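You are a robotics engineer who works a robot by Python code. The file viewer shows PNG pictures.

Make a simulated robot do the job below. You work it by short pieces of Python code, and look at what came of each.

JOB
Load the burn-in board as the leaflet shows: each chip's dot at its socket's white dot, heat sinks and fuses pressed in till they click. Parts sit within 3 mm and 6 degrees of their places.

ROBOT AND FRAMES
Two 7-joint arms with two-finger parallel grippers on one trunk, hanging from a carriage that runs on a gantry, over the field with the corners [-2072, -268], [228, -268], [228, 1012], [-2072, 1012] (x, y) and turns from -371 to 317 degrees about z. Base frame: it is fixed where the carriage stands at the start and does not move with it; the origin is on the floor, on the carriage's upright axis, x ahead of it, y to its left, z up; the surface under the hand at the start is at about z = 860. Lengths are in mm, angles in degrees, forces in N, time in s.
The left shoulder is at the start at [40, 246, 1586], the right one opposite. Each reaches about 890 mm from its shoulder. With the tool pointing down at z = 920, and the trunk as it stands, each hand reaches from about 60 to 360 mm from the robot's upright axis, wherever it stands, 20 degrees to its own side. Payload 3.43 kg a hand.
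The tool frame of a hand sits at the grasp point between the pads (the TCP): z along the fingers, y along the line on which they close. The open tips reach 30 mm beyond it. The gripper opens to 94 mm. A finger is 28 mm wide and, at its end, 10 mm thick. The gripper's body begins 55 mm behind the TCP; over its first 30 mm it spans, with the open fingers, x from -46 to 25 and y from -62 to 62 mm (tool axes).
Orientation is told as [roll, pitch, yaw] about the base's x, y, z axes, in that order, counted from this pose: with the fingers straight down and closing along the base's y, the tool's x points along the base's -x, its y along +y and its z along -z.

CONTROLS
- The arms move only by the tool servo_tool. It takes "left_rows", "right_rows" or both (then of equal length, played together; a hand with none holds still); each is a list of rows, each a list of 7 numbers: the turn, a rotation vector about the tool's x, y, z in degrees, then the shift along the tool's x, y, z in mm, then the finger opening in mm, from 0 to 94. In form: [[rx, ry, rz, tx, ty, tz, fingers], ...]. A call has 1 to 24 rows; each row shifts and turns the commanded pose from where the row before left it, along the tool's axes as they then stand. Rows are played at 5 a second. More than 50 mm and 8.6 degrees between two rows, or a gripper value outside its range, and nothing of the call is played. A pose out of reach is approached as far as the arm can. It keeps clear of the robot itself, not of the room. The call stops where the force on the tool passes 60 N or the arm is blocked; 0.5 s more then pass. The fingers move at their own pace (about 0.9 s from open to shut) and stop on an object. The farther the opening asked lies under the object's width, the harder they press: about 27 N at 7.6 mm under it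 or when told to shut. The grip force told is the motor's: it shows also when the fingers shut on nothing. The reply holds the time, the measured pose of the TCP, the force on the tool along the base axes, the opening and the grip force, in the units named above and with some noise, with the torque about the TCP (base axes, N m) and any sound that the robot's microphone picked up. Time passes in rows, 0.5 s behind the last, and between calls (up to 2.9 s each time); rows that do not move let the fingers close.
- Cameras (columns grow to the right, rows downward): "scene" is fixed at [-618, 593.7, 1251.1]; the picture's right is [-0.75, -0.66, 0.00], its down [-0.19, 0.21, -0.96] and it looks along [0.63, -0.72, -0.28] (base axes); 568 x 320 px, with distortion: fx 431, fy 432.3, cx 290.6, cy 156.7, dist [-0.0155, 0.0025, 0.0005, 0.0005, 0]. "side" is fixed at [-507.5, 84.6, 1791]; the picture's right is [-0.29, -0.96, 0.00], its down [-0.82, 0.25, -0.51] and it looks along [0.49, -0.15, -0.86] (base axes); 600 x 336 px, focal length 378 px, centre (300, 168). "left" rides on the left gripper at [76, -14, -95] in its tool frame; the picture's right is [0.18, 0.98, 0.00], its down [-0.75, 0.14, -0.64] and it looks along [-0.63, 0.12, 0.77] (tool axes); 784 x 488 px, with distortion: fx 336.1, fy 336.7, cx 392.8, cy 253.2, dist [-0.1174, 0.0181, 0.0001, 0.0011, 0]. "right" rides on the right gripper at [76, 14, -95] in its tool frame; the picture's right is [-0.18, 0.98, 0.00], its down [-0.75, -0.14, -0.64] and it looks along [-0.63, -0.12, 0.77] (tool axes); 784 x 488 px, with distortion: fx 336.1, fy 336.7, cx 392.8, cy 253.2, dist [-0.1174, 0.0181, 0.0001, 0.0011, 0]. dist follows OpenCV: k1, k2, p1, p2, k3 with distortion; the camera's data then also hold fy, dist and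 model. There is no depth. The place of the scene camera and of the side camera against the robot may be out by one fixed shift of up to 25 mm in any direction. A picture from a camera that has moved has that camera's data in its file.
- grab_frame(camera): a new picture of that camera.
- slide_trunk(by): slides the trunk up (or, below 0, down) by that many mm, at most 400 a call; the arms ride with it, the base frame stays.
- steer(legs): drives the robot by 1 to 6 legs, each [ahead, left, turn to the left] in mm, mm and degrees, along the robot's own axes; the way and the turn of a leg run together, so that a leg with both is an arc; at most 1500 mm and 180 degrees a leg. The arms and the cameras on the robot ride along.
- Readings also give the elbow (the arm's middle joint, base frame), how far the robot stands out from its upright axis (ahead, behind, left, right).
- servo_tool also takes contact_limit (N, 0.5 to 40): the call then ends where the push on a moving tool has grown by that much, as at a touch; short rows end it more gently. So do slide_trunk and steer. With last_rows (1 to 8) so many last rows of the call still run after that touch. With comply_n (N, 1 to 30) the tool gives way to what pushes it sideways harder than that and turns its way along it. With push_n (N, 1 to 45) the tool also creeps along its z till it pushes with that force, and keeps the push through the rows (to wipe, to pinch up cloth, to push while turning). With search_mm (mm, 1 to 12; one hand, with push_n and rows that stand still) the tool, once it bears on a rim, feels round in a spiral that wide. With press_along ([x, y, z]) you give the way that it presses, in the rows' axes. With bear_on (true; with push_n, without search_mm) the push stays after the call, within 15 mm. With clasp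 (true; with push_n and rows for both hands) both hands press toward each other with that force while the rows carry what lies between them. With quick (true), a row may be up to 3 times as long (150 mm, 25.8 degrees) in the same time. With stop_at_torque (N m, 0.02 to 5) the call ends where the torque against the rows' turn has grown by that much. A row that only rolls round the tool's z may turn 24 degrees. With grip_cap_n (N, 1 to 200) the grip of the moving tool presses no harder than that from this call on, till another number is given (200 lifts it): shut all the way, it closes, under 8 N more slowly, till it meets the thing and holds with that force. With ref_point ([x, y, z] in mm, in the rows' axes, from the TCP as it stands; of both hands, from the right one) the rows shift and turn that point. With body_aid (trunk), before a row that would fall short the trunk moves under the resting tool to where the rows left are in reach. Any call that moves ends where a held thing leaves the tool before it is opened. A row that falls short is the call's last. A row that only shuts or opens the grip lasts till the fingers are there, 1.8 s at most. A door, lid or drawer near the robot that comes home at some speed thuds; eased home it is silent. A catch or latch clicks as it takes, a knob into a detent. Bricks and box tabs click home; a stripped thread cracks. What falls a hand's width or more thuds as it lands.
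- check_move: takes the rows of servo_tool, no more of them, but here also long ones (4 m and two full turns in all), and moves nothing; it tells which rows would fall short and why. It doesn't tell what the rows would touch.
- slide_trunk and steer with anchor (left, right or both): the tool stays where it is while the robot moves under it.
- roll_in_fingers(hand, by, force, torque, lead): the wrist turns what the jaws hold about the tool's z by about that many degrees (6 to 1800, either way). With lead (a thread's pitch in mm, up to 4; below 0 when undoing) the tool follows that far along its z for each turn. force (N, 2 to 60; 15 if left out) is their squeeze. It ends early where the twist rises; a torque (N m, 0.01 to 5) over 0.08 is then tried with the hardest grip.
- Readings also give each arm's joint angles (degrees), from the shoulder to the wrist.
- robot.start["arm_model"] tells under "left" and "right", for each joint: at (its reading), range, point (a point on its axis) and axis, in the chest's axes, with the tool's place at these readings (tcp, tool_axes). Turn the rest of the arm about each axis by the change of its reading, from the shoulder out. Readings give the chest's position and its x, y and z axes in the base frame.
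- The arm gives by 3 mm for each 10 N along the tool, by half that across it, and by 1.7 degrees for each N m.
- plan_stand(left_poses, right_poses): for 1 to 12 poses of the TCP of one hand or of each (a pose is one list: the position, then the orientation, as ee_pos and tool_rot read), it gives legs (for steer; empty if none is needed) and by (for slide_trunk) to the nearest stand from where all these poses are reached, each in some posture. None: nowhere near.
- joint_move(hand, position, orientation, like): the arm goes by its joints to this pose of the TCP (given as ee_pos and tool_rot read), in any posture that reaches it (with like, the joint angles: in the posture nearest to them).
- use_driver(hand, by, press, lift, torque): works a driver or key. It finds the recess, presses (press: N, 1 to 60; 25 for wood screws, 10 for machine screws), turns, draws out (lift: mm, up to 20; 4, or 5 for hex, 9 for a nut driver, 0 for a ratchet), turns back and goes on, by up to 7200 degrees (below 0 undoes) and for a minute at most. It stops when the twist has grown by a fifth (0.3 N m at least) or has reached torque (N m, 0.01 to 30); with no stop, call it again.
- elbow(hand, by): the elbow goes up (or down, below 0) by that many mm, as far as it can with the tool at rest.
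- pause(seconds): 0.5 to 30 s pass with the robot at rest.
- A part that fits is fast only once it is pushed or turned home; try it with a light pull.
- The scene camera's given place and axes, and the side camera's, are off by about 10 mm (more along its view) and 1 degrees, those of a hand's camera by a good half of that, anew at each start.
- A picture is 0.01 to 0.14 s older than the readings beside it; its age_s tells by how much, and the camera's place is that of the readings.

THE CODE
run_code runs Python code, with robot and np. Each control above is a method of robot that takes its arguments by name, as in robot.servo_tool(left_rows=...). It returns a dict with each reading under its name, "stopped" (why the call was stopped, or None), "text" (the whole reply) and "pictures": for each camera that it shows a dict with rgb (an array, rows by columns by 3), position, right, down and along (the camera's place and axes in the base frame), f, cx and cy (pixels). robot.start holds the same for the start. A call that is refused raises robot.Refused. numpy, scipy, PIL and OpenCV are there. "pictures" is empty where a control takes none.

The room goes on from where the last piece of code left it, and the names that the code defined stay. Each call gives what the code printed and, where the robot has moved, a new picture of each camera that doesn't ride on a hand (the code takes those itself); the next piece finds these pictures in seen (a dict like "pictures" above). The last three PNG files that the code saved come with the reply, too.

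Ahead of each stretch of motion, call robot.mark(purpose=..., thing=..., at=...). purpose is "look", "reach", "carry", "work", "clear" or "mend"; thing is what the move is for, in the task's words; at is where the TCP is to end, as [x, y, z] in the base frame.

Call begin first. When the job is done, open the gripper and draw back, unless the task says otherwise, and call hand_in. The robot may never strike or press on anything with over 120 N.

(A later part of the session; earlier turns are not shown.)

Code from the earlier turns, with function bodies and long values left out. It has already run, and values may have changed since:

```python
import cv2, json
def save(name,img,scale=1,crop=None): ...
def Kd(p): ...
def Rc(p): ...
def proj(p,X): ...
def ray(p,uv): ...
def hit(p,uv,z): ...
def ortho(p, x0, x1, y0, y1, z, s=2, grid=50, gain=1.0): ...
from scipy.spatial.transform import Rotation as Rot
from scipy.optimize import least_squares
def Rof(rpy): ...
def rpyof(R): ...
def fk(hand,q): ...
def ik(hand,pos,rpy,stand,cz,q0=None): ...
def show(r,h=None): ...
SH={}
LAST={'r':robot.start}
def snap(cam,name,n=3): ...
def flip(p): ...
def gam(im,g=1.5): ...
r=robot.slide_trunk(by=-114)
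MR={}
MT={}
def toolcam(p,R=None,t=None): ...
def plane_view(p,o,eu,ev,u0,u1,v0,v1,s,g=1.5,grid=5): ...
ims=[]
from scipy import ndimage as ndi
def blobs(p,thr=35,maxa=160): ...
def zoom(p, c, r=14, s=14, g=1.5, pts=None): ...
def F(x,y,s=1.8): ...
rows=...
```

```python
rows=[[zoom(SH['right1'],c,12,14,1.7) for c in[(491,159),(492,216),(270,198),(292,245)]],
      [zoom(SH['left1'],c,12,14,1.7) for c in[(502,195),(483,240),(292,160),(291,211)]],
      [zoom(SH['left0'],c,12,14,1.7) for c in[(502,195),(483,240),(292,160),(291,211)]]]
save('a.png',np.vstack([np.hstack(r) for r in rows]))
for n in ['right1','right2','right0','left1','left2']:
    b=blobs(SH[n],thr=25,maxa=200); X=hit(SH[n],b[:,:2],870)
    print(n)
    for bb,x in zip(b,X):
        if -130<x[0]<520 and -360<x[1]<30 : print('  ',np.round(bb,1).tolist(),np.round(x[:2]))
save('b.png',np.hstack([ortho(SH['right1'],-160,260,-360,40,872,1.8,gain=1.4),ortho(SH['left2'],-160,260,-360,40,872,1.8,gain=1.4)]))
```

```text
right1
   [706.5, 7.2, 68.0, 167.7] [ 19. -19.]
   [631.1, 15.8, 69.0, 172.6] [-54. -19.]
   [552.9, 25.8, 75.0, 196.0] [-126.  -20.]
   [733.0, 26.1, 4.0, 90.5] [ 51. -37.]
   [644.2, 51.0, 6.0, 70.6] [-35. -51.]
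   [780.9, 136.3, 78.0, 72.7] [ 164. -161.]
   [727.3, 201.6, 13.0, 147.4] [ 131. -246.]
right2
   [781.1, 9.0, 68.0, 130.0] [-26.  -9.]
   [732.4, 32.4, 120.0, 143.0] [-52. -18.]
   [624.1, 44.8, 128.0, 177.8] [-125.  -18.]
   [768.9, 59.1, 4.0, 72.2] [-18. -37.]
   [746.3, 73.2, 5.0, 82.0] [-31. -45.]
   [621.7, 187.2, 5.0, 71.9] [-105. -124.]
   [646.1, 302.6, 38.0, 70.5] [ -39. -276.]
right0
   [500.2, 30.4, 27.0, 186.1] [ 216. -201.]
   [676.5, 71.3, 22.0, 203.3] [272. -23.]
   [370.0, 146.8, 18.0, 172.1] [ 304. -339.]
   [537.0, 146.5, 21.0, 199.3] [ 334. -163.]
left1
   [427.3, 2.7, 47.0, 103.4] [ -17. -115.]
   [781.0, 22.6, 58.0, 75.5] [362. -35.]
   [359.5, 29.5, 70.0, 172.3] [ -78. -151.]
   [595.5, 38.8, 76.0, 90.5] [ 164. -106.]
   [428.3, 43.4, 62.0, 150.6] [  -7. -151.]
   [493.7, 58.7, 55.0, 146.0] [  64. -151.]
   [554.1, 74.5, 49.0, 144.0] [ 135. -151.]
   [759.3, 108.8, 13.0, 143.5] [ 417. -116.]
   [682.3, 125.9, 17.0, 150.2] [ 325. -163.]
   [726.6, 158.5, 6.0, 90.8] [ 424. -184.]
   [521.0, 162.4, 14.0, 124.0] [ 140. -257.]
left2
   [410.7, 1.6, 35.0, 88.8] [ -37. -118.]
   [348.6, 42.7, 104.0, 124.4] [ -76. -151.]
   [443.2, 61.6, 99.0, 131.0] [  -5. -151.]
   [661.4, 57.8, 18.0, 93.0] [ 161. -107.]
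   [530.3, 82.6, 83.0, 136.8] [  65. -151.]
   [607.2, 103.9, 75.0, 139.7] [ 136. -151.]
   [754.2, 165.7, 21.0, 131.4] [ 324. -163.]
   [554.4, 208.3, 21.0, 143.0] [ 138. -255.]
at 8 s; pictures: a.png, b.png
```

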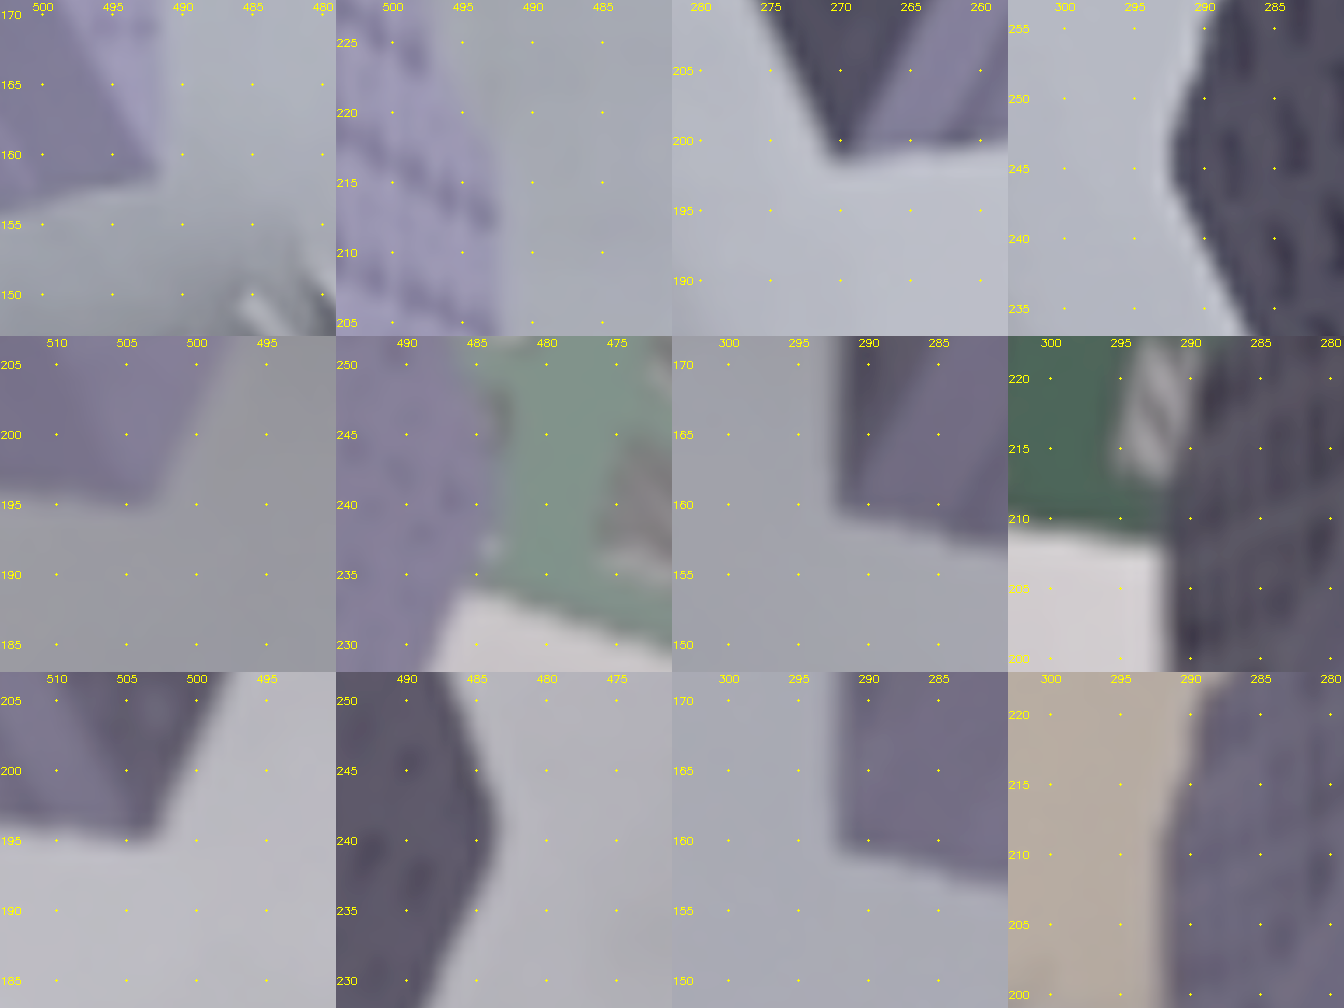

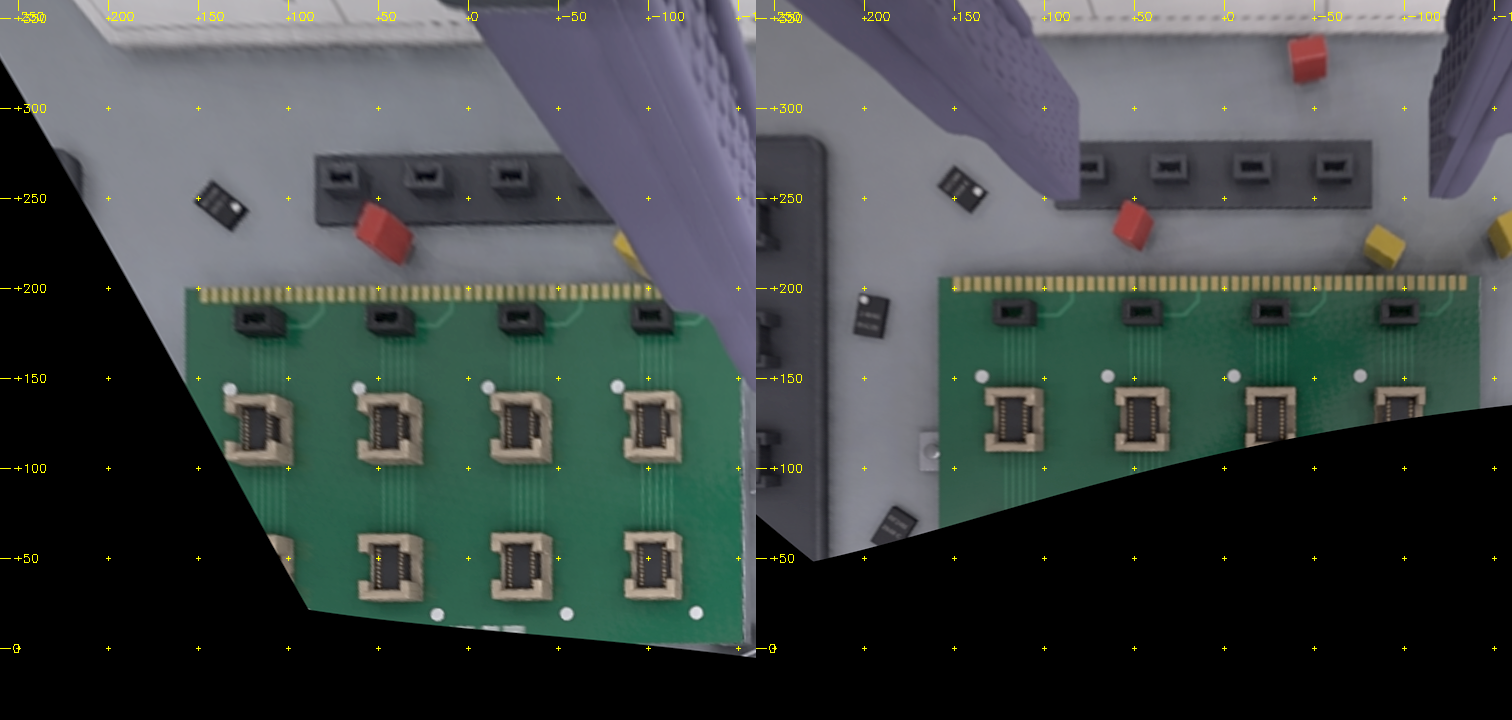

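```python
def cen(p,uv,r=6,ch='min'):
    im=p['rgb'].astype(np.float32); m=im.min(2) if ch=='min' else im.mean(2)
    u,v=uv
    for it in range(3):
        iu,iv=int(round(u)),int(round(v))
        v0,v1,u0,u1=max(iv-r-1,0),min(iv+r+2,m.shape[0]),max(iu-r-1,0),min(iu+r+2,m.shape[1])
        w=m[v0:v1,u0:u1]; V,U=np.mgrid[v0:v1,u0:u1]
        mk=(U-u)**2+(V-v)**2<=r*r
        lo=np.percentile(w[mk],15); hi=w[mk].max()
        ww=np.clip((w-lo)/(hi-lo)-0.35,0,0.35)*mk
        lab,n=ndi.label(ww>0); k=lab.flat[np.argmax(ww*np.exp(-((U-u)**2+(V-v)**2)/(2*(r*.6)**2)))]
        ww=ww*(lab==k)
        u,v=(ww*U).sum()/ww.sum(),(ww*V).sum()/ww.sum()
    return np.array([u,v])
OBS=[]  # (view, point, u, v, sd)
def add(n,name,uv,sd=0.25): OBS.append((n,name,float(uv[0]),float(uv[1]),sd))
for n,L in {'left0':[('c4',309.9,8.2),('c1',286.8,113.5),('c2',346.2,116.6)],
 'right0':[('c6',500.2,30.4),('c5',676.5,71.3),('c3',370,146.8),('c4',537,146.5)],
 'left1':[('B3',359.5,29.5),('B2',428.3,43.4),('B1',493.7,58.7),('B0',554.1,74.5),('c2',759.3,108.8),('c4',682.3,125.9),('c1',726.6,158.5),('c8',521,162.4)],
 'left2':[('B3',348.6,42.7),('B2',443.2,61.6),('B1',530.3,82.6),('B0',607.2,103.9),('c4',754.2,165.7),('c8',554.4,208.3)],
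 'right1':[('F1',706.5,7.2),('F2',631.1,15.8),('F3',552.9,25.8),('B3',584.2,149.7),('c8',727.3,201.6)],
 'right2':[('F2',732.4,32.4),('F3',624.1,44.8)]}.items():
    for nm,u,v in L: add(n,nm,(u,v))
for n,nm,c,r in [('left1','c6',F(330,612,1.7),3),('left1','c3',F(327,442,1.7),3),('left2','c6',F(255,577),4),('left2','c3',F(274,377),3),('right1','B2',F(232,589,1.7),4),('right1','B1',F(130,602,1.7),4)]:
    uv=cen(SH[n],c,r); print(n,nm,np.round(c,1),uv.round(1)); add(n,nm,uv,0.4)
FING={'left':[(1,1,502.4,194.5,.4),(-1,1,482.8,240.0,.7),(1,-1,292.2,159.3,.4),(-1,-1,292.0,210.5,1.0)],
      'right':[(1,1,491.3,158.3,.4),(-1,1,492.3,216.3,1.0),(1,-1,270.2,198.3,.4),(-1,-1,292.0,245.6,.6)]}
FW={'left':94.0,'right':93.8}
def tool0(n):
    p=SH[n]; h=p['cam']; off={'left':np.array([75.8,-14.6,-95]),'right':np.array([76.2,14.8,-95.1])}[h]
    t=(p['tp']+p['position']-p['tR']@off)/2
    R=Rot.from_matrix(np.array([p['tR'],Rc(p).T@MR[h]])).mean().as_matrix()
    return t,R
def mkcam(p,t,R,mt,mR,fs=1):
    q=dict(p); q['position']=t+R@mt; q['right'],q['down'],q['along']=mR@R.T; q['f']=p['f']*fs; q['fy']=p['fy']*fs; return q
def rv(d): return Rot.from_rotvec(np.radians(d)).as_matrix()
PT={}; CAL={}; POSE={}
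def boardpt(b,nm):
    # b: x,y,z,yaw,pitch, dot x half offset, dot y half offset
    i=int(nm[1]); s=1 if nm[0]=='B' else -1
    loc=np.array([(1.5-i)*b[4]+s*b[5],-s*b[6],0])
    return np.array(b[:3])+rv([0,0,b[3]])@loc
BRD=np.array([5,-85,872,0,72,22,66.])
def BA(verbose=True,sdp=0.6,sdr=0.08,sdf=0.002,extra=None):
    global BRD
    views=sorted({o[0] for o in OBS}); pts=sorted({o[1] for o in OBS if not(o[1][0] in'BF' and len(o[1])==2)})
    T0={n:tool0(n) for n in views}
    for nm in pts:
        if nm not in PT:
            o=[o for o in OBS if o[1]==nm][0]; PT[nm]=hit(SH[o[0]],o[2:4],866)
    x0=np.r_[np.zeros(14),13.5,BRD,np.zeros(6*len(views)),np.ravel([PT[k] for k in pts])]
    byv={n:[o for o in OBS if o[0]==n] for n in views}
    def unpack(x):
        cal={h:(MT[h]+x[7*i:7*i+3],MR[h]@rv(x[7*i+3:7*i+6]),1+x[7*i+6]/100) for i,h in enumerate(['left','right'])}
        b=x[15:22]; k=22; pose={}
        for n in views:
            pose[n]=(T0[n][0]+x[k:k+3],rv(x[k+3:k+6])@T0[n][1]); k+=6
        P_={nm:x[k+3*i:k+3*i+3] for i,nm in enumerate(pts)}
        for rr in 'BF':
            for i in range(4): P_[rr+str(i)]=boardpt(b,rr+str(i))
        return cal,b,pose,P_
    def res(x,det=False):
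        cal,b,pose,P_=unpack(x); out=[]; D=[]
        for n in views:
            q=mkcam(SH[n],*pose[n],*cal[SH[n]['cam']]); os_=byv[n]
            e=proj(q,[P_[o[1]] for o in os_])-np.array([o[2:4] for o in os_])
            out.append((e/np.array([o[4] for o in os_])[:,None]).ravel()); D+=[(n,o[1],ee) for o,ee in zip(os_,e)]
        for h in cal:
            q=mkcam(SH[h+'0'],np.zeros(3),np.eye(3),*cal[h]); f=np.array(FING[h])
            e=proj(q,np.c_[f[:,0]*x[14],f[:,1]*FW[h]/2,np.full(len(f),30)])-f[:,2:4]
            out.append((e/f[:,4:5]).ravel()); D+=[(h,'fing',ee) for ee in e]
        out.append(x[:14]/np.tile([5,5,5,.7,.7,.7,sdf*100],2)); out.append([(x[14]-13.5)/1])
        out.append(x[22:22+6*len(views)]/np.tile([sdp]*3+[sdr]*3,len(views)))
        zs=np.array([P_[k][2] for k in pts if k in('c1','c2','c3','c6','c7','c8')]); out.append((zs-zs.mean())/0.1)
        out.append([(P_['c4'][2]-P_['c5'][2])/0.1])
        if extra: out.append(extra(P_,b,pose))
        if det: return D
        return np.concatenate(out)
    s=least_squares(res,x0,loss='soft_l1',f_scale=2)
    cal,b,pose,P_=unpack(s.x); CAL.update(cal); POSE.update(pose); PT.update(P_); BRD=b
    sd=np.sqrt(np.diag(np.linalg.pinv(s.jac.T@s.jac)))
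    if verbose:
        np.set_printoptions(suppress=True,precision=2,linewidth=160)
        print('cost',s.cost,'n',len(s.fun)-len(s.x))
        print('L',s.x[:7],'sd',sd[:7]);print('R',s.x[7:14],'sd',sd[7:14]);print('a',s.x[14],'board',b,'sd',sd[15:22])
        for i,n in enumerate(views): print(n,s.x[22+6*i:28+6*i])
        for k in pts: print(k,P_[k])
        print([(a,b_,e.round(1).tolist()) for a,b_,e in res(s.x,True) if np.abs(e).max()>0.45])
BA()
```

```text
left1 c6 [589.4 127.5] [589.8 127. ]
left1 c3 [591.1 227.5] [592.4 228.1]
left2 c6 [641.8 166.9] [642.3 166.8]
left2 c3 [631.3 278.1] [631.7 279.8]
right1 B2 [647. 141.] [647. 141.]
right1 B1 [707.  133.4] [706.8 133. ]
cost 10.914149684084425 n 62
L [ 1.89 -2.64 -7.72  0.19 -0.44 -0.02 -0.02] sd [0.44 0.39 0.45 0.11 0.14 0.1  0.18]
R [-1.2   4.26  0.57  0.24 -0.12 -0.29 -0.08] sd [0.52 0.38 0.42 0.13 0.18 0.1  0.19]
a 13.276682323311672 board [  8.49 -83.86 871.4    0.06  72.31  21.57  63.12] sd [0.47 0.42 0.89 0.09 0.16 0.2  0.19]
left0 [ 0.06  0.21 -0.07  0.02 -0.   -0.01]
left1 [-0.08 -0.25  0.11 -0.02 -0.    0.  ]
left2 [-0.21  0.31 -0.2   0.04  0.03  0.02]
right0 [-0.09 -0.28  0.13 -0.02  0.    0.01]
right1 [ 0.24  0.38  0.01  0.01 -0.02  0.  ]
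right2 [ 0.09 -0.38  0.02 -0.01  0.01 -0.01]
c1 [ 448.72 -182.94  859.33]
c2 [ 441.22 -111.49  859.35]
c3 [ 306.44 -336.12  859.36]
c4 [ 333.19 -159.53  870.6 ]
c5 [273.32 -19.62 870.6 ]
c6 [ 217.66 -194.27  859.35]
c8 [ 148.96 -258.58  859.34]
[('left2', 'c3', [-0.1, -0.5]), ('left', 'fing', [-0.2, 1.0]), ('right', 'fing', [-0.2, -2.5])]
at 8 s; pictures: none, as the robot has not moved
```

```python
def CAM(n):
    p=SH[n]; t,R=POSE[n] if n in POSE else tool0(n)
    return mkcam(p,t,R,*CAL[p['cam']])
def sock(row,i): return np.array(BRD[:3])+rv([0,0,BRD[3]])@np.array([(1.5-i)*72,-38 if row=='B' else 38,0])
def zat(n,X,r=30,s=8,g=1.5,pts=None):
    c=CAM(n); return zoom(c,proj(c,X),r,s,g,None if pts is None else proj(c,np.array(pts,float)))
save('a.png',np.hstack([zat('right2',sock('F',3)+[0,0,5],40,9),zat('left2',sock('B',1)+[0,0,5],40,9)]))
save('b.png',np.vstack([np.hstack([zat('left2',[156,-253,858],18,16,2),zat('left2',[212,-185,858],18,16,2)]),
   np.hstack([zat('right0',[278,-27,866],22,13,2)[:570,:570],zat('right1',[156,-253,858],15,19,2)[:570,:570],np.zeros((570,12,3),np.uint8)])]))
save('c.png',ortho(CAM('right2'),-135,-65,-80,-10,881,14,grid=5,gain=1.4))
```

```text
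at 8 s; pictures: a.png, b.png, c.png
```

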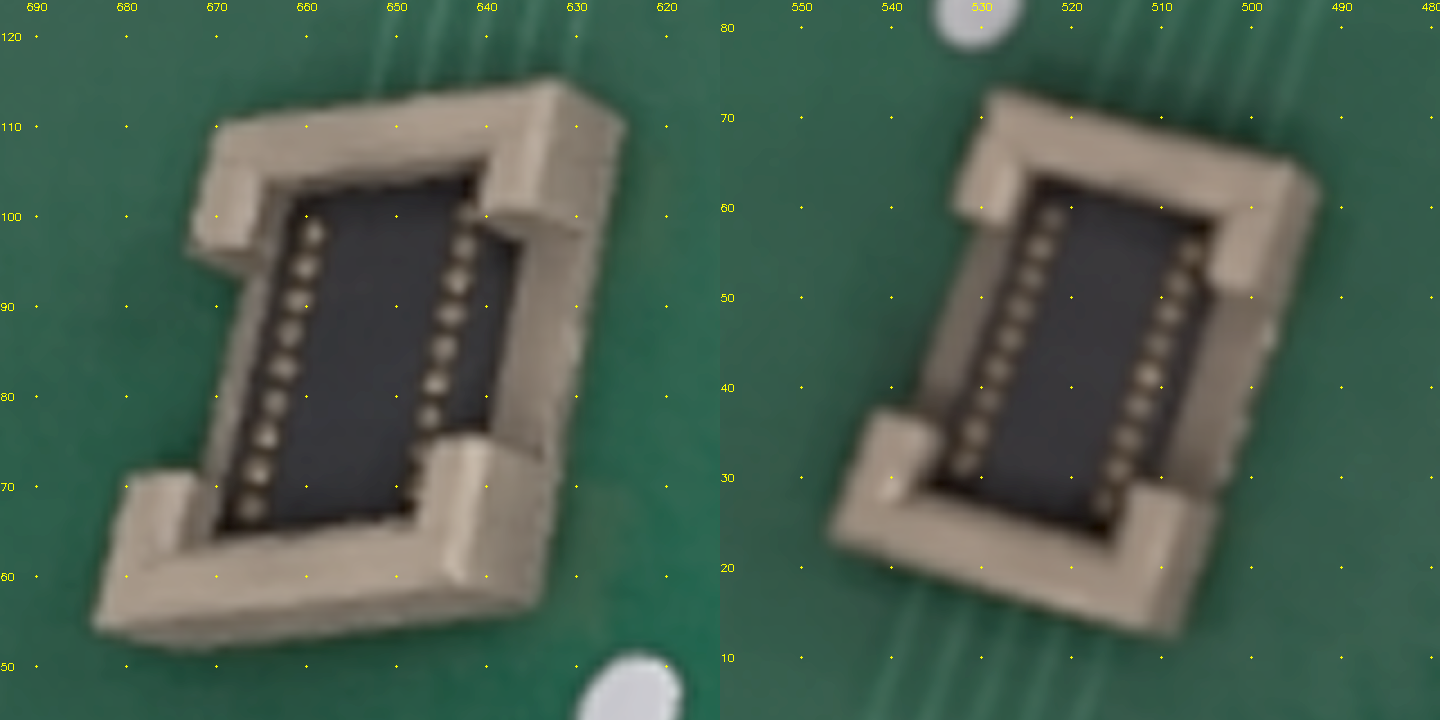

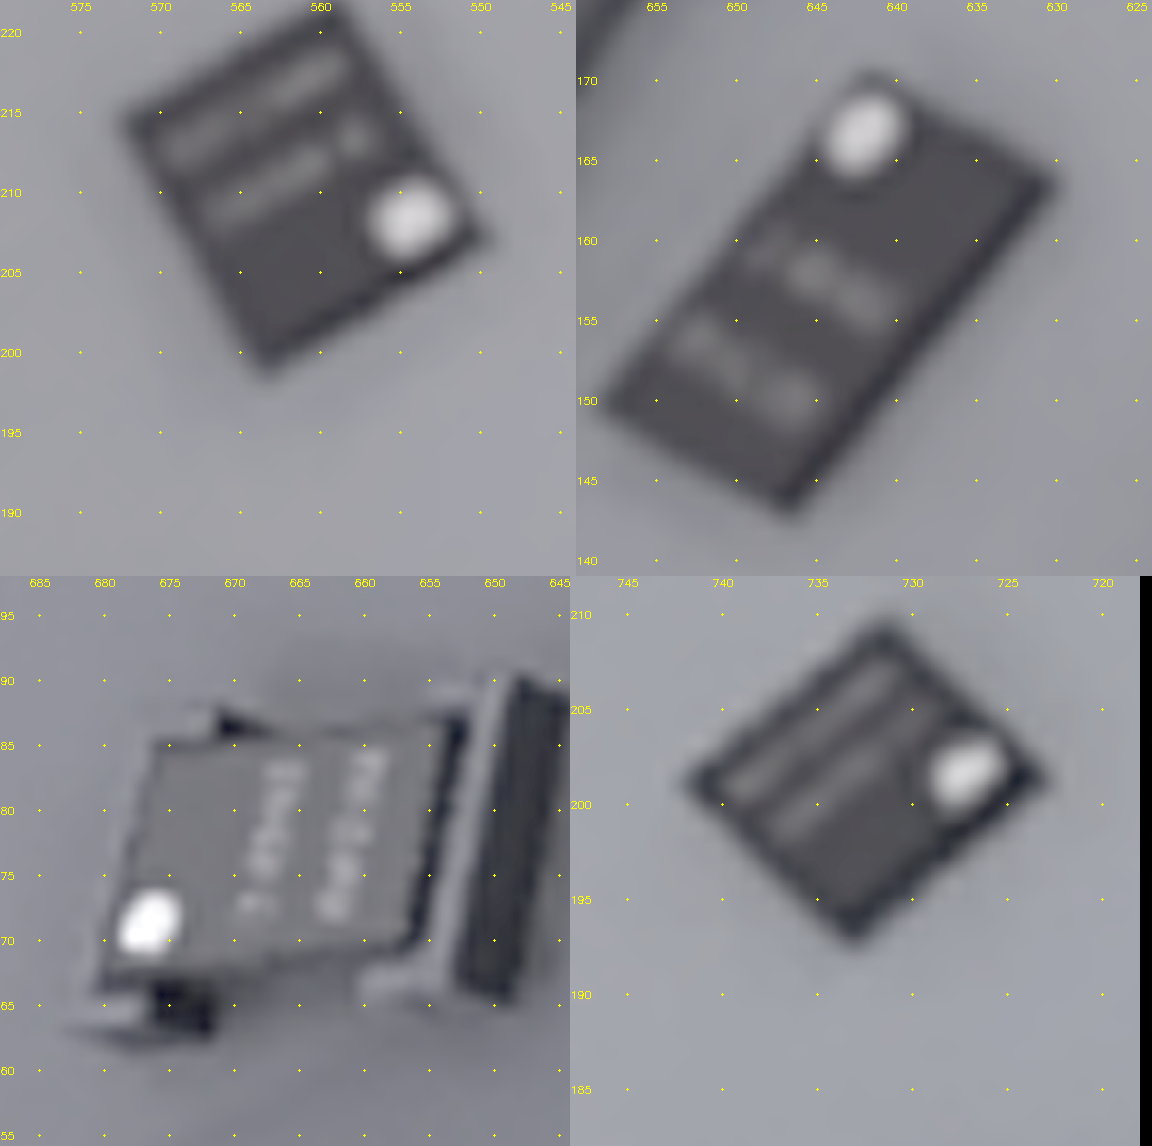

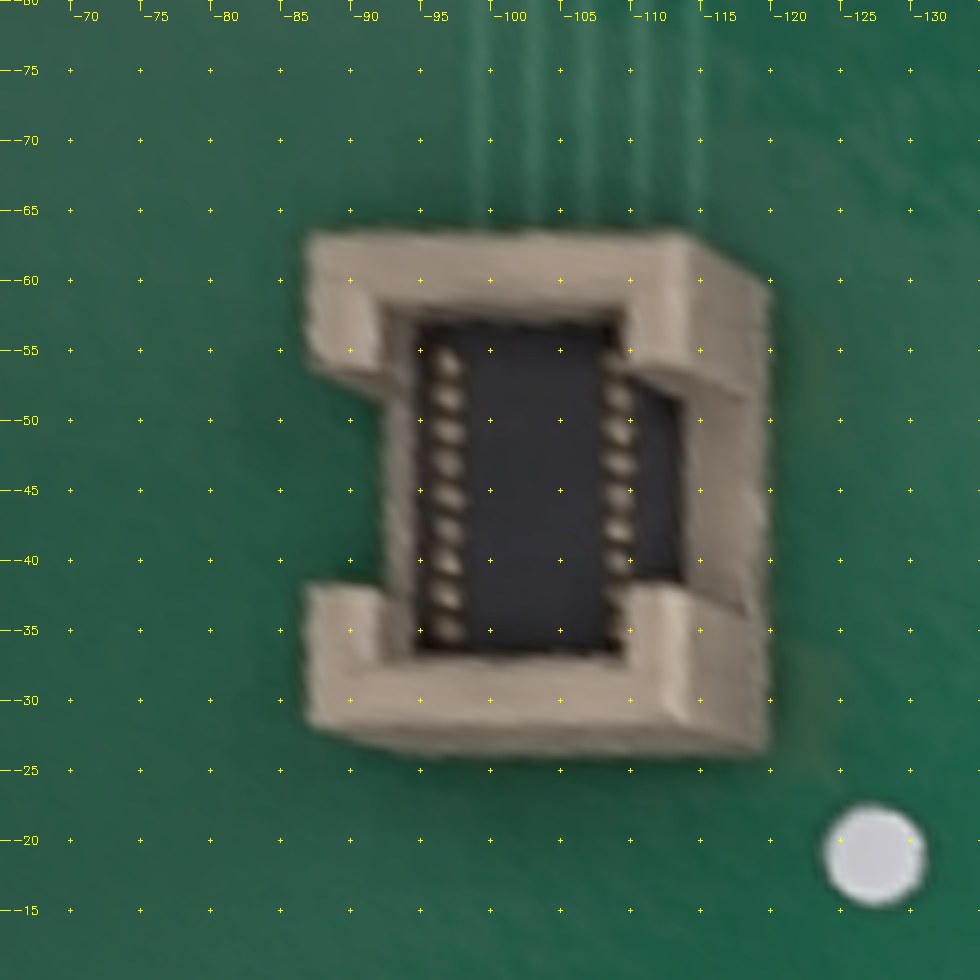

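```python
from scipy.spatial import ConvexHull
def gray(p): return p['rgb'].astype(np.float32)@np.array([.3,.55,.15],np.float32)
def boxpts(x,y,th,L,W,z0,z1):
    R=rv([0,0,th]); return np.array([R@[a*L/2,b*W/2,0]+[x,y,z] for z in(z1,z0) for a,b in((1,1),(1,-1),(-1,-1),(-1,1))])
def edge_search(G,pts,nrm,rng,pol):
    ts=np.arange(-rng-1,rng+1.01,0.25); tg=np.c_[-nrm[:,1],nrm[:,0]]
    prof=0
    for o in(-0.7,0,0.7):
        S=pts[:,None,:]+o*tg[:,None,:]+ts[None,:,None]*nrm[:,None,:]
        prof=prof+cv2.remap(G,S[...,0].astype(np.float32),S[...,1].astype(np.float32),cv2.INTER_CUBIC,borderMode=cv2.BORDER_REPLICATE)/3
    d=prof[:,8:]-prof[:,:-8]; tt=ts[4:-4]
    pol=np.broadcast_to(pol,len(pts))[:,None]
    d=np.where(pol==0,np.abs(d),d*pol)
    k=np.argmax(d*(1-0.25*(tt/rng)**2),1); off=[];st=[]
    for i,kk in enumerate(k):
        pk=d[i,kk]; a=kk;b=kk
        while a>0 and d[i,a-1]>0.6*pk and kk-a<6:a-=1
        while b<len(tt)-1 and d[i,b+1]>0.6*pk and b-kk<6:b+=1
        w=np.clip(d[i,a:b+1]-0.6*pk,1e-6,None); off.append((w*tt[a:b+1]).sum()/w.sum()); st.append(pk if 0<kk<len(tt)-1 else 0)
    return np.array(off),np.array(st)
def sil_meas(c,G,B,rng,pol=1,minst=12):
    uv=proj(c,B); hv=ConvexHull(uv).vertices; ctr=uv.mean(0); M=[]
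    for a,b in zip(hv,np.roll(hv,-1)):
        ln=np.linalg.norm(uv[b]-uv[a])
        if ln<6: continue
        s=np.linspace(2.2/ln,1-2.2/ln,max(2,int(ln/2)))
        p=proj(c,B[a]+s[:,None]*(B[b]-B[a])); t=(uv[b]-uv[a])/ln; n=np.array([-t[1],t[0]])
        if n@(uv[a]-ctr)<0:n=-n
        off,st=edge_search(G,p,np.tile(n,(len(s),1)),rng,pol)
        for i in range(len(s)):
            if st[i]>minst and 2<p[i,0]<781 and 2<p[i,1]<485: M.append((a,b,s[i],*(p[i]+off[i]*n),*n))
    return np.array(M)
def sil_res(c,B,M):
    a=M[:,0].astype(int);b=M[:,1].astype(int)
    return ((proj(c,B[a]+M[:,2:3]*(B[b]-B[a]))-M[:,3:5])*M[:,5:7]).sum(1)
CH={'c1':[441,-187,15],'c2':[448,-119,105],'c3':[305,-327,-120],'c6':[214,-185,-97],'c7':[194,-62,-125],'c8':[157,-258,140]}
VW={'c1':['left0','left1'],'c2':['left0','left1'],'c3':['right0','left1','left2'],'c6':['right0','left1','left2'],'c7':['left2'],'c8':['left1','left2','right1']}
dims=np.array([24,17,3.,859.3])
ks=list(CH); x=np.r_[dims,np.ravel([CH[k] for k in ks])]
for rng in(4,3,2,2):
    def Bx(x,i): return boxpts(*x[4+3*i:7+3*i],x[0],x[1],x[3]-x[2],x[3])
    Ms=[(i,CAM(n),sil_meas(CAM(n),gray(SH[n]),Bx(x,i),rng)) for i,k in enumerate(ks) for n in VW[k]]
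    s=least_squares(lambda x:np.concatenate([sil_res(c,Bx(x,i),M) for i,c,M in Ms if len(M)]),x,loss='soft_l1',f_scale=0.3); x=s.x
print(x[:4],np.std(s.fun))
for i,k in enumerate(ks):
    CH[k]=x[4+3*i:7+3*i]; print(k,CH[k], rv([0,0,-CH[k][2]])@(PT[k]-[*CH[k][:2],0]) if k in PT else '')
ims=[]
for k,n in[('c1','left0'),('c2','left0'),('c3','right0'),('c6','left2'),('c7','left2'),('c8','left2')]:
    B=Bx(x,ks.index(k)); ims.append(zat(n,B.mean(0),20,11,1.8,B))
save('a.png',np.vstack([np.hstack(ims[:3]),np.hstack(ims[3:])]))
save('b.png',np.hstack([zat('left2',[338,-168,868],24,14,2.2),zat('left2',[278,-168,868],24,14,2.2)]))
```

```text
[ 25.08  17.12   2.18 858.36] 0.21624602539257146
c1 [ 442.18 -190.27   17.44] [  8.44   5.03 859.33]
c2 [ 448.83 -118.6   106.93] [  9.02   5.22 859.35]
c3 [ 306.21 -326.03 -118.26] [  8.77   4.98 859.36]
c6 [ 214.65 -184.73  -99.95] [  8.88   4.61 859.35]
c7 [ 201.65  -55.67 -122.63] 
c8 [ 159.19 -260.81  141.46] [  9.4    4.63 859.34]
at 8 s; pictures: a.png, b.png
```

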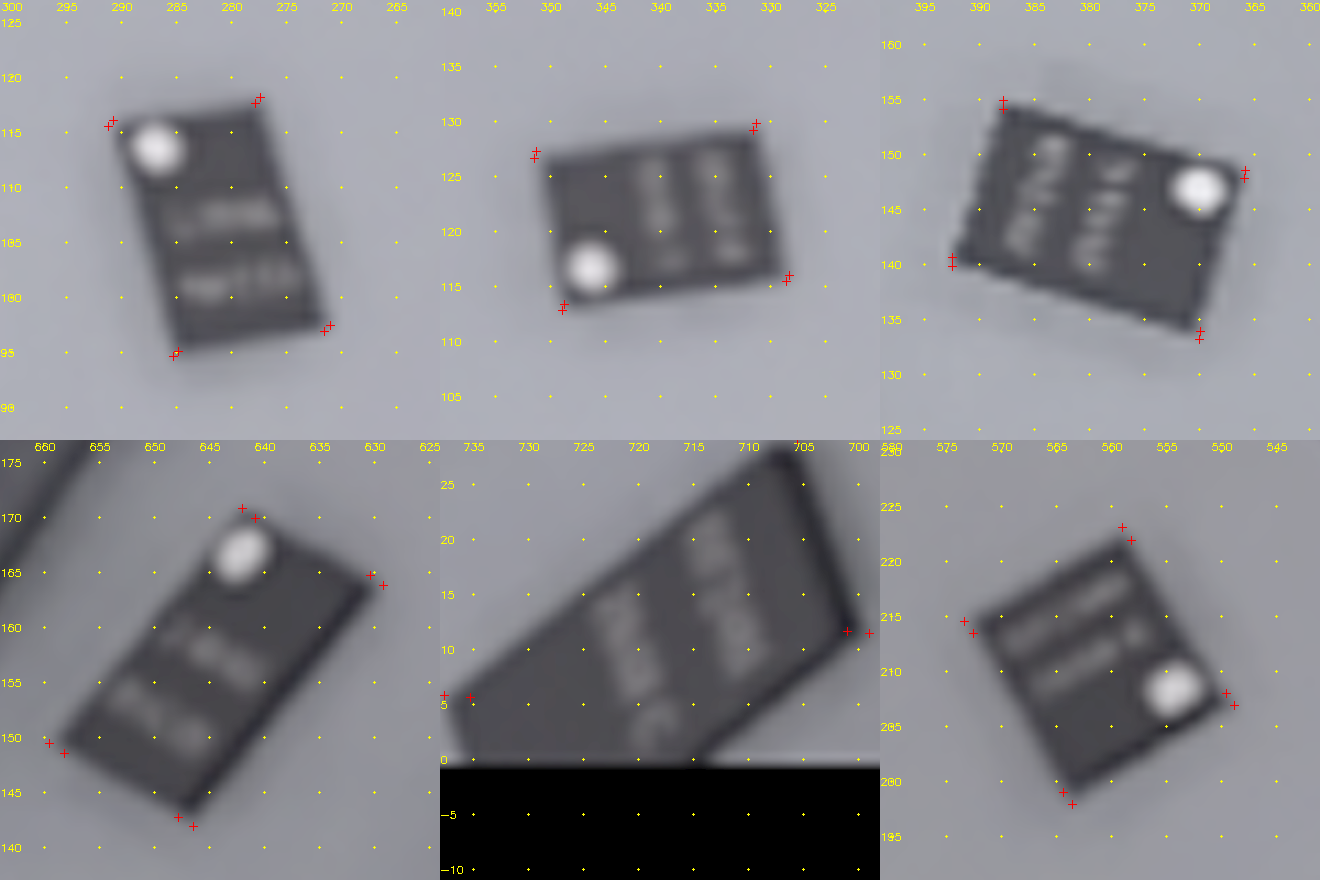

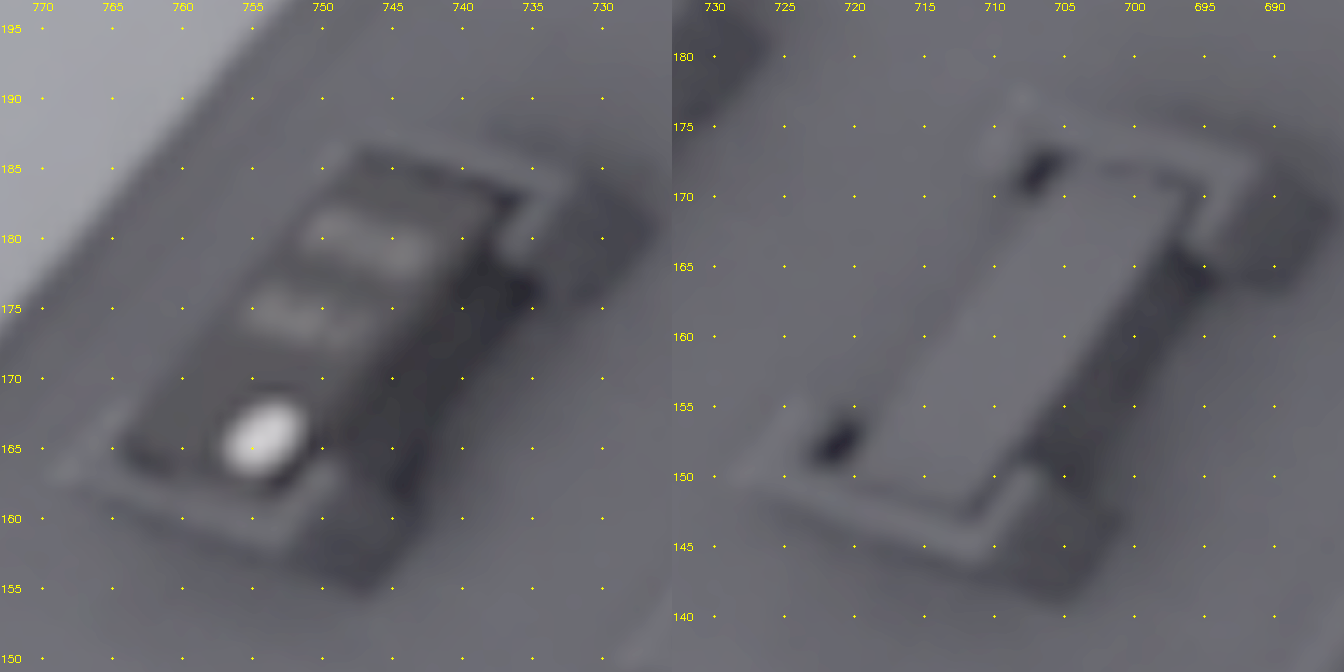

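```python
CH['c7'][2]+=180
save('a.png',np.hstack([ortho(CAM('right0'),180,380,-360,0,858,3,grid=20,gain=1.5),ortho(CAM('left2'),100,300,-360,0,858,3,grid=20,gain=1.5)]))
save('b.png',np.hstack([ortho(CAM('right0'),190,260,-220,-150,858,9,grid=5,gain=1.5),ortho(CAM('left2'),190,260,-220,-150,858,9,grid=5,gain=1.5)]))
```

```text
at 8 s; pictures: a.png, b.png
```

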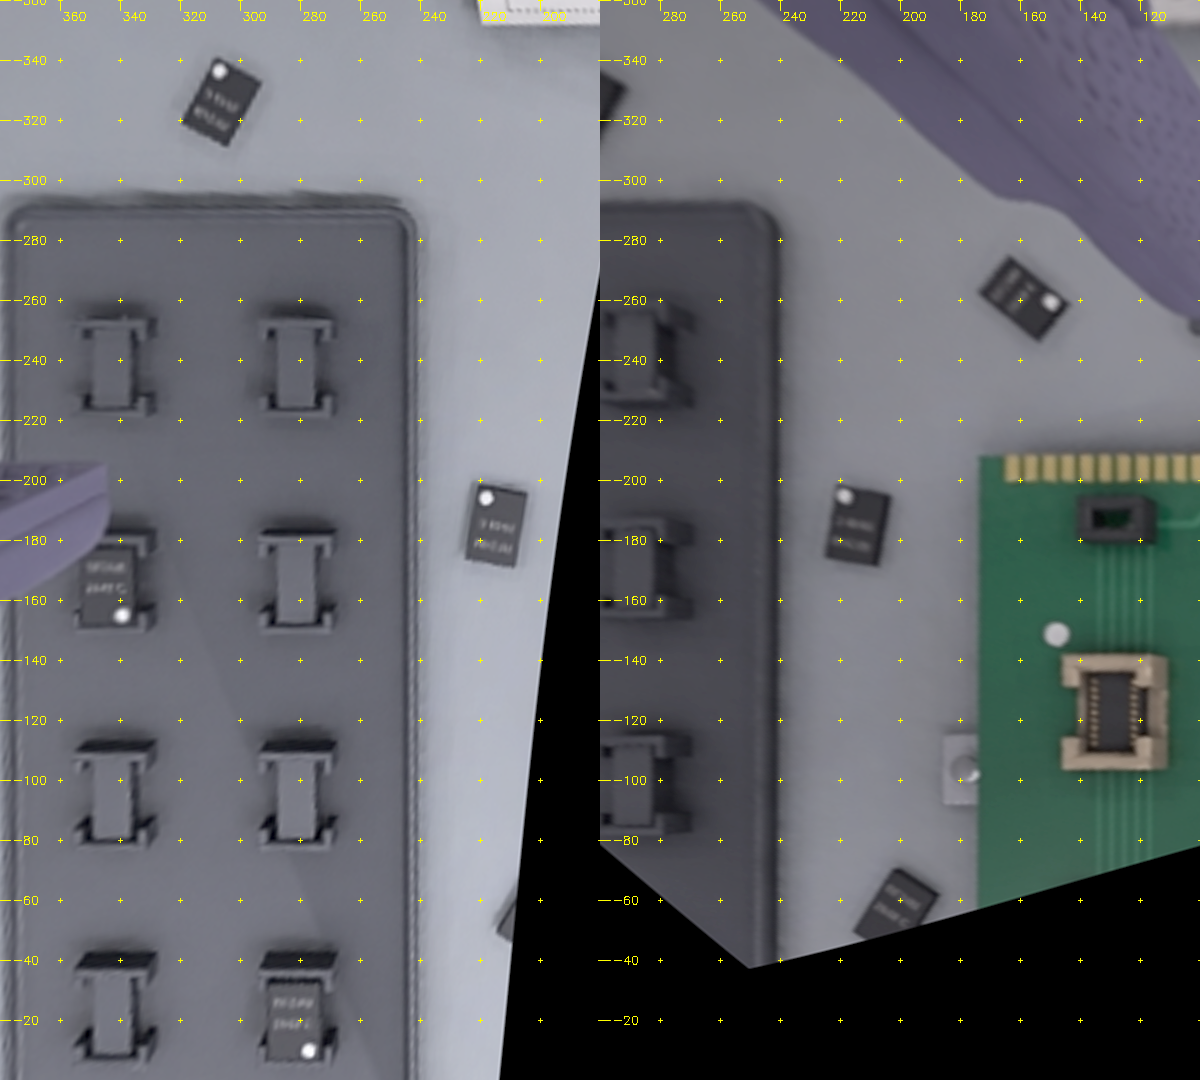

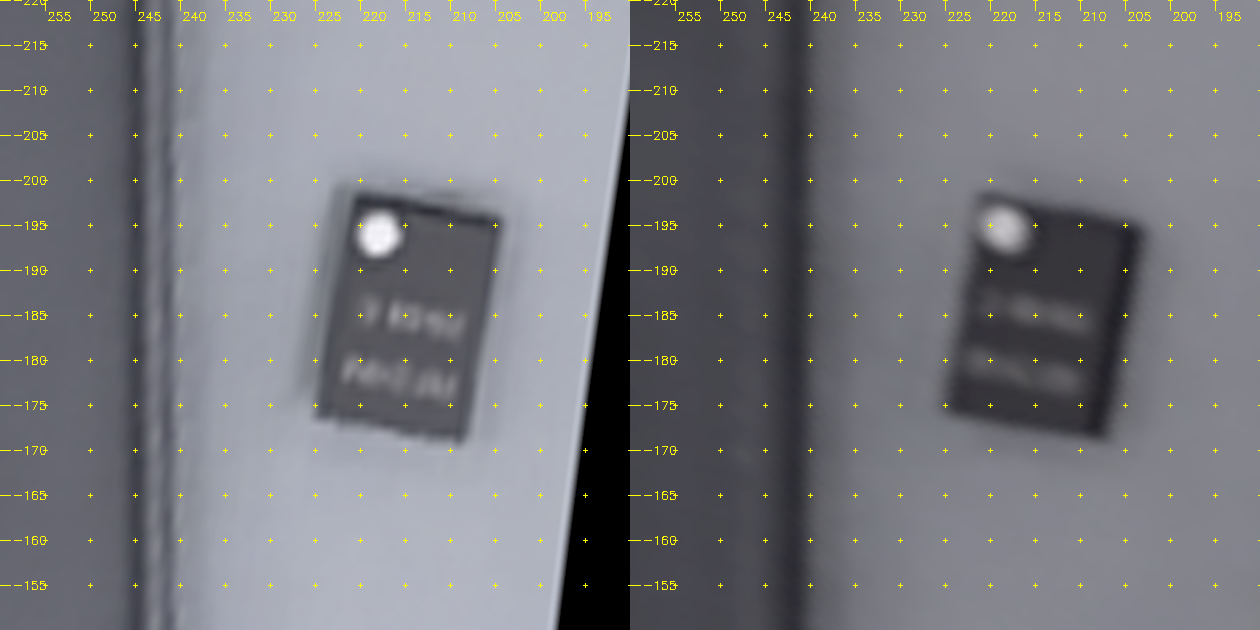

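```python
from scipy.spatial.transform import Slerp
EST={'left':[POSE['left2'][0].copy(),Rof([0,0,-90.0])],'right':[POSE['right2'][0].copy(),Rof([0,0,-90.0])]}
GW={'left':94.,'right':94.}
def Ry(psi,tilt=0): return Rof([0,0,psi])@rv([0,tilt,0])
def ang(Ra,Rb): return np.degrees(Rot.from_matrix(Ra.T@Rb).magnitude())
def curve(pts,rad=25):
    # polyline with rounded corners, dense
    pts=[np.array(p,float) for p in pts]; out=[pts[0]]
    for i in range(1,len(pts)-1):
        a,b,c=pts[i-1:i+2]; la,lc=np.linalg.norm(b-a),np.linalg.norm(c-b)
        ra=min(rad*2,la*(0.75 if i==1 else .5)); rc=min(rad*2,lc*(0.75 if i==len(pts)-2 else .5))
        p0=b+(a-b)/la*ra; p2=b+(c-b)/lc*rc
        out+=list(np.linspace(out[-1],p0,20)[1:])
        for s in np.linspace(0,1,21)[1:]: out.append((1-s)**2*p0+2*s*(1-s)*b+s*s*p2)
    out+=list(np.linspace(out[-1],pts[-1],20)[1:]); return np.array(out)
def plan(h,via,R1,w1=None,vmax=42,rot=(0.08,0.92),wr=(0.1,0.8),start=None,nmin=3,dpsi=None,rad=25,nmax=24):
    t0,Rs=start if start is not None else EST[h]; w0=GW[h]; w1=w0 if w1 is None else w1
    C=curve([t0]+list(via),rad); S=np.r_[0,np.cumsum(np.linalg.norm(np.diff(C,axis=0),axis=1))]; L=S[-1]
    if dpsi is None: rvec=Rot.from_matrix(R1@Rs.T).as_rotvec(); Rf=lambda f:Rot.from_rotvec(rvec*f).as_matrix()@Rs
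    else:
        rest=Rot.from_matrix((rv([0,0,dpsi])@Rs).T@R1).as_rotvec(); Rf=lambda f:rv([0,0,dpsi*f])@Rs@Rot.from_rotvec(rest*f).as_matrix()
    for n in range(nmin,60):
        k=np.arange(n)+.5; v=np.minimum(1,np.minimum(k,n-k)/min(2.5,n/2)); u=np.r_[0,np.cumsum(v)]/v.sum()
        T=np.stack([np.interp(u*L,S,C[:,j]) for j in range(3)],1)
        fr=np.clip((u-rot[0])/(rot[1]-rot[0]),0,1); Rl=[Rf(f) for f in fr]
        if np.linalg.norm(np.diff(T,axis=0),axis=1).max()<=vmax and max(ang(a,b) for a,b in zip(Rl,Rl[1:]))<=8.4: break
    fw=np.clip((u-wr[0])/(wr[1]-wr[0]),0,1); W=np.where(fw>0,w1,w0)
    return [(T[i],Rl[i],float(W[i])) for i in range(1,n+1)]
def torows(h,poses,start=None):
    t,R=start if start is not None else EST[h]; rows=[]
    for t1,R1,w in poses:
        rows.append([*np.degrees(Rot.from_matrix(R.T@R1).as_rotvec()),*(R.T@(t1-t)),w]); t,R=t1,R1
    return [[round(float(v),4) for v in r] for r in rows]
HIST=[]
def play(h,poses,check=True,other=None,**kw):
    rows=torows(h,poses); args={h+'_rows':rows}; o='left' if h=='right' else 'right'
    if other is not None: args[o+'_rows']=torows(o,other)
    if check:
        c=robot.check_move(**args)
        if 'every row is in reach' not in c['text']: raise Exception(c['text'])
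    r=robot.servo_tool(**args,**kw); LAST['r']=r
    if other is not None: EST[o]=[other[-1][0].copy(),other[-1][1].copy()]; GW[o]=other[-1][2]
    EST[h]=[np.array(poses[-1][0],float),poses[-1][1].copy()]; GW[h]=poses[-1][2]
    d=np.array(r[h+'_ee_pos'])-EST[h][0]; dr=np.degrees(Rot.from_matrix(Rof(r[h+'_tool_rot'])@EST[h][1].T).as_rotvec())
    HIST.append((h,EST[h][0].copy(),d,dr,r))
    show(r,h); print('   rows',len(rows),'meas-cmd',d.round(1),dr.round(2),'q',r[h+'_joint angles'])
    return r
def look(h,name,n=6):
    p=snap(h,name,n); p['cmd']=EST[h][0].copy(); t,R=tool0(name); print(name,'tool0',t,'-cmd',t-p['cmd']); return p
ZT=856.5  # table, to be felt
x,y,th=CH['c6']; goal=[x,y,ZT+30+35]
robot.mark(purpose='reach',thing='chip 1 (loose, beside the tray)',at=[x,y,ZT+31])
ps=plan('left',[[x,y,985],goal],Ry(th),24)
r=play('left',ps); look('left','L3')
save('l.png',gam(flip(SH['L3']),1.4),1.8)
```

```text
left pos [215.3, -184.0, 920.4] rot [-0.1, 0.0, -99.8] F [1.0, 0.1, 0.2] M [-0.01, 0.01, 0.0] w 23.6 g 0.1
t 11.3 stopped None
  > left joints allow a turn about the tool's z of: [240.0, -240.0]
   rows 10 meas-cmd [ 0.6  0.7 -1.1] [0.02 0.1  0.15] q [-7.6, 0.8, -8.3, 99.3, -4.5, -91.6, 3.0]
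L3 tool0 [ 215.86 -184.58  920.94] -cmd [ 1.21  0.15 -0.56]
at 11 s; pictures: scene, side, l.png
```

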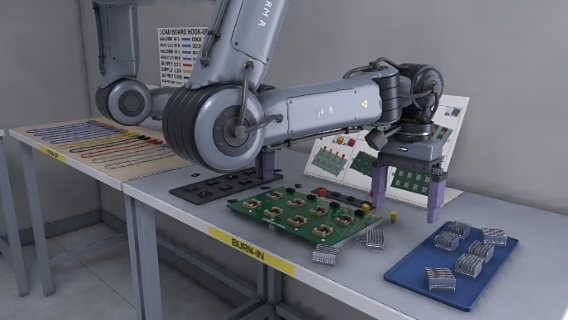

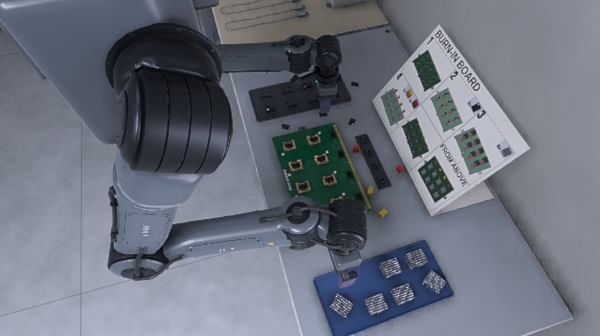

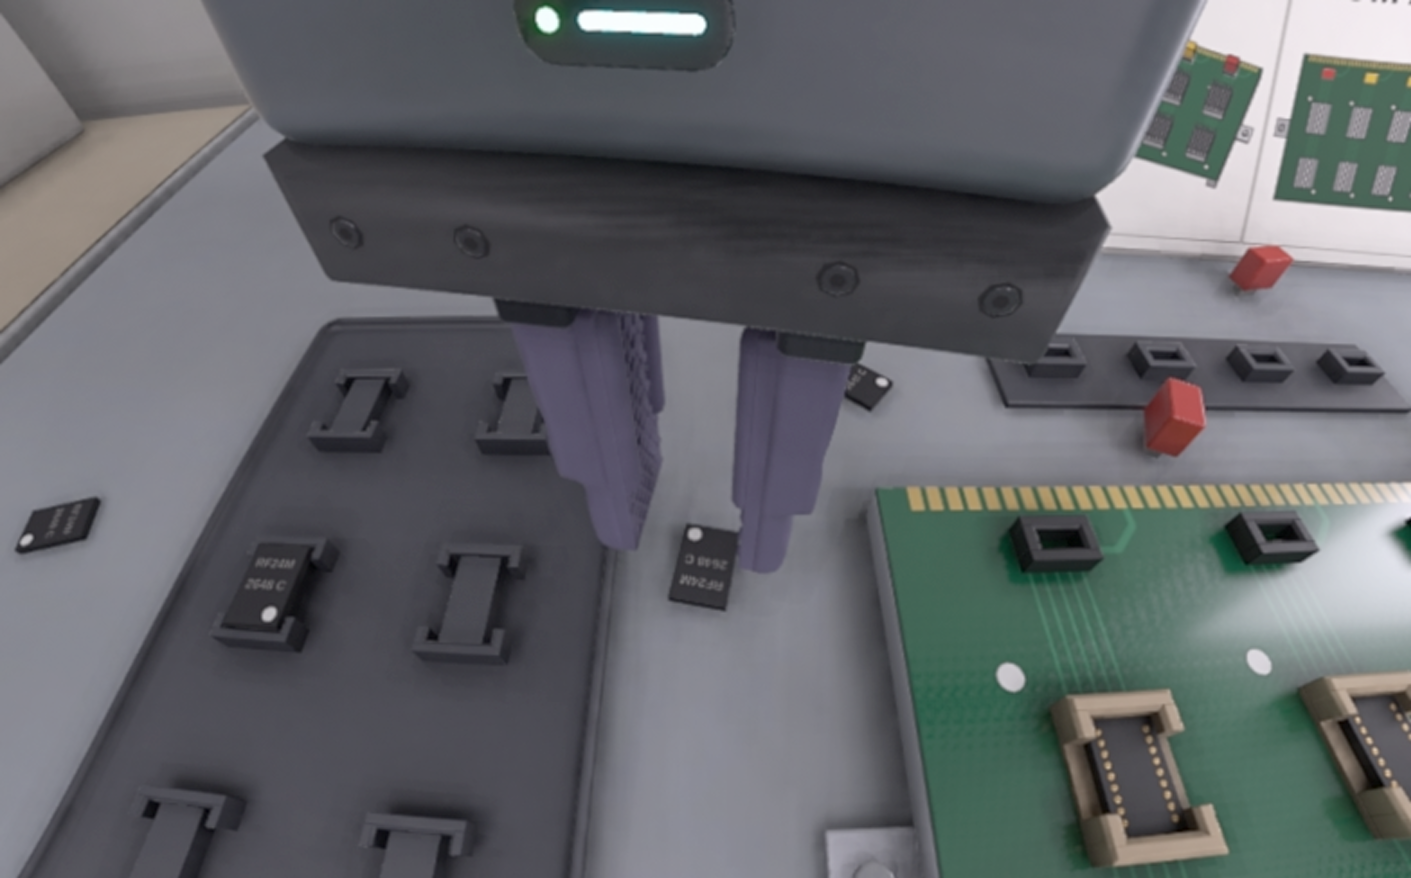

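```python
def rad_px(c,X,r): return float(c['f']*r/np.dot(np.array(X)-c['position'],c['along']))
def add_dots(n,names):
    c=CAM(n)
    for nm in names:
        uv=proj(c,PT[nm]); rr=rad_px(c,PT[nm],3.6 if nm[0] in 'BF' else 2.4)
        m=cen(SH[n],uv,int(rr*1.0+3)); print(nm,(m-uv).round(1),end='; '); add(n,nm,m,0.25)
    print()
add_dots('L3',['c6','c4','c1','c8','B0','B1']); BA()
save('a.png',np.hstack([zat('L3',[338,-168,868],42,8,2.2),zat('L3',[278,-168,868],42,8,2.2)]))
save('b.png',np.hstack([zat('L3',[214,-185,868],45,8,1.8),zat('L3',sock('B',0)+[0,0,6],60,6,1.5)]))
save('c.png',np.hstack([zat('L3',[55,-235,868],30,11,1.8),zat('L3',[116,-184,875],30,11,2.2)]))
```

```text
c6 [-0.6  2.8]; c4 [0.5 3.2]; c1 [0.8 2.5]; c8 [-0.4  2.5]; B0 [-3.4  3.3]; B1 [-3.7  3. ]; 
cost 15.236546801254415 n 74
L [ 2.   -2.61 -7.59  0.19 -0.39 -0.04 -0.09] sd [0.4  0.3  0.42 0.08 0.12 0.09 0.17]
R [-1.1   4.25  0.5   0.26 -0.1  -0.31 -0.08] sd [0.48 0.34 0.41 0.11 0.16 0.09 0.18]
a 13.302778299990305 board [  8.1  -83.94 872.57   0.03  72.12  21.62  63.  ] sd [0.32 0.37 0.69 0.08 0.11 0.19 0.16]
L3 [ 0.18  0.63 -1.16 -0.    0.01  0.02]
left0 [-0.07  0.07 -0.02  0.01  0.01 -0.  ]
left1 [-0.26 -0.21  0.28 -0.03 -0.01 -0.01]
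left2 [-0.37  0.29  0.09  0.03  0.02  0.  ]
right0 [-0.23 -0.46  0.2  -0.03  0.01  0.02]
right1 [ 0.46  0.24  0.07  0.   -0.02 -0.  ]
right2 [ 0.32 -0.56  0.23 -0.02 -0.02 -0.02]
c1 [ 448.55 -183.12  859.76]
c2 [ 441.01 -111.75  859.78]
c3 [ 306.24 -336.26  859.78]
c4 [ 333.   -159.79  871.11]
c5 [273.18 -20.   871.11]
c6 [ 217.48 -194.48  859.78]
c8 [ 148.94 -258.81  859.76]
[('left2', 'c3', [-0.1, -0.7]), ('left', 'fing', [-0.1, 1.2]), ('right', 'fing', [-0.3, -2.5]), ('right', 'fing', [0.5, -0.0])]
at 11 s; pictures: a.png, b.png, c.png
```

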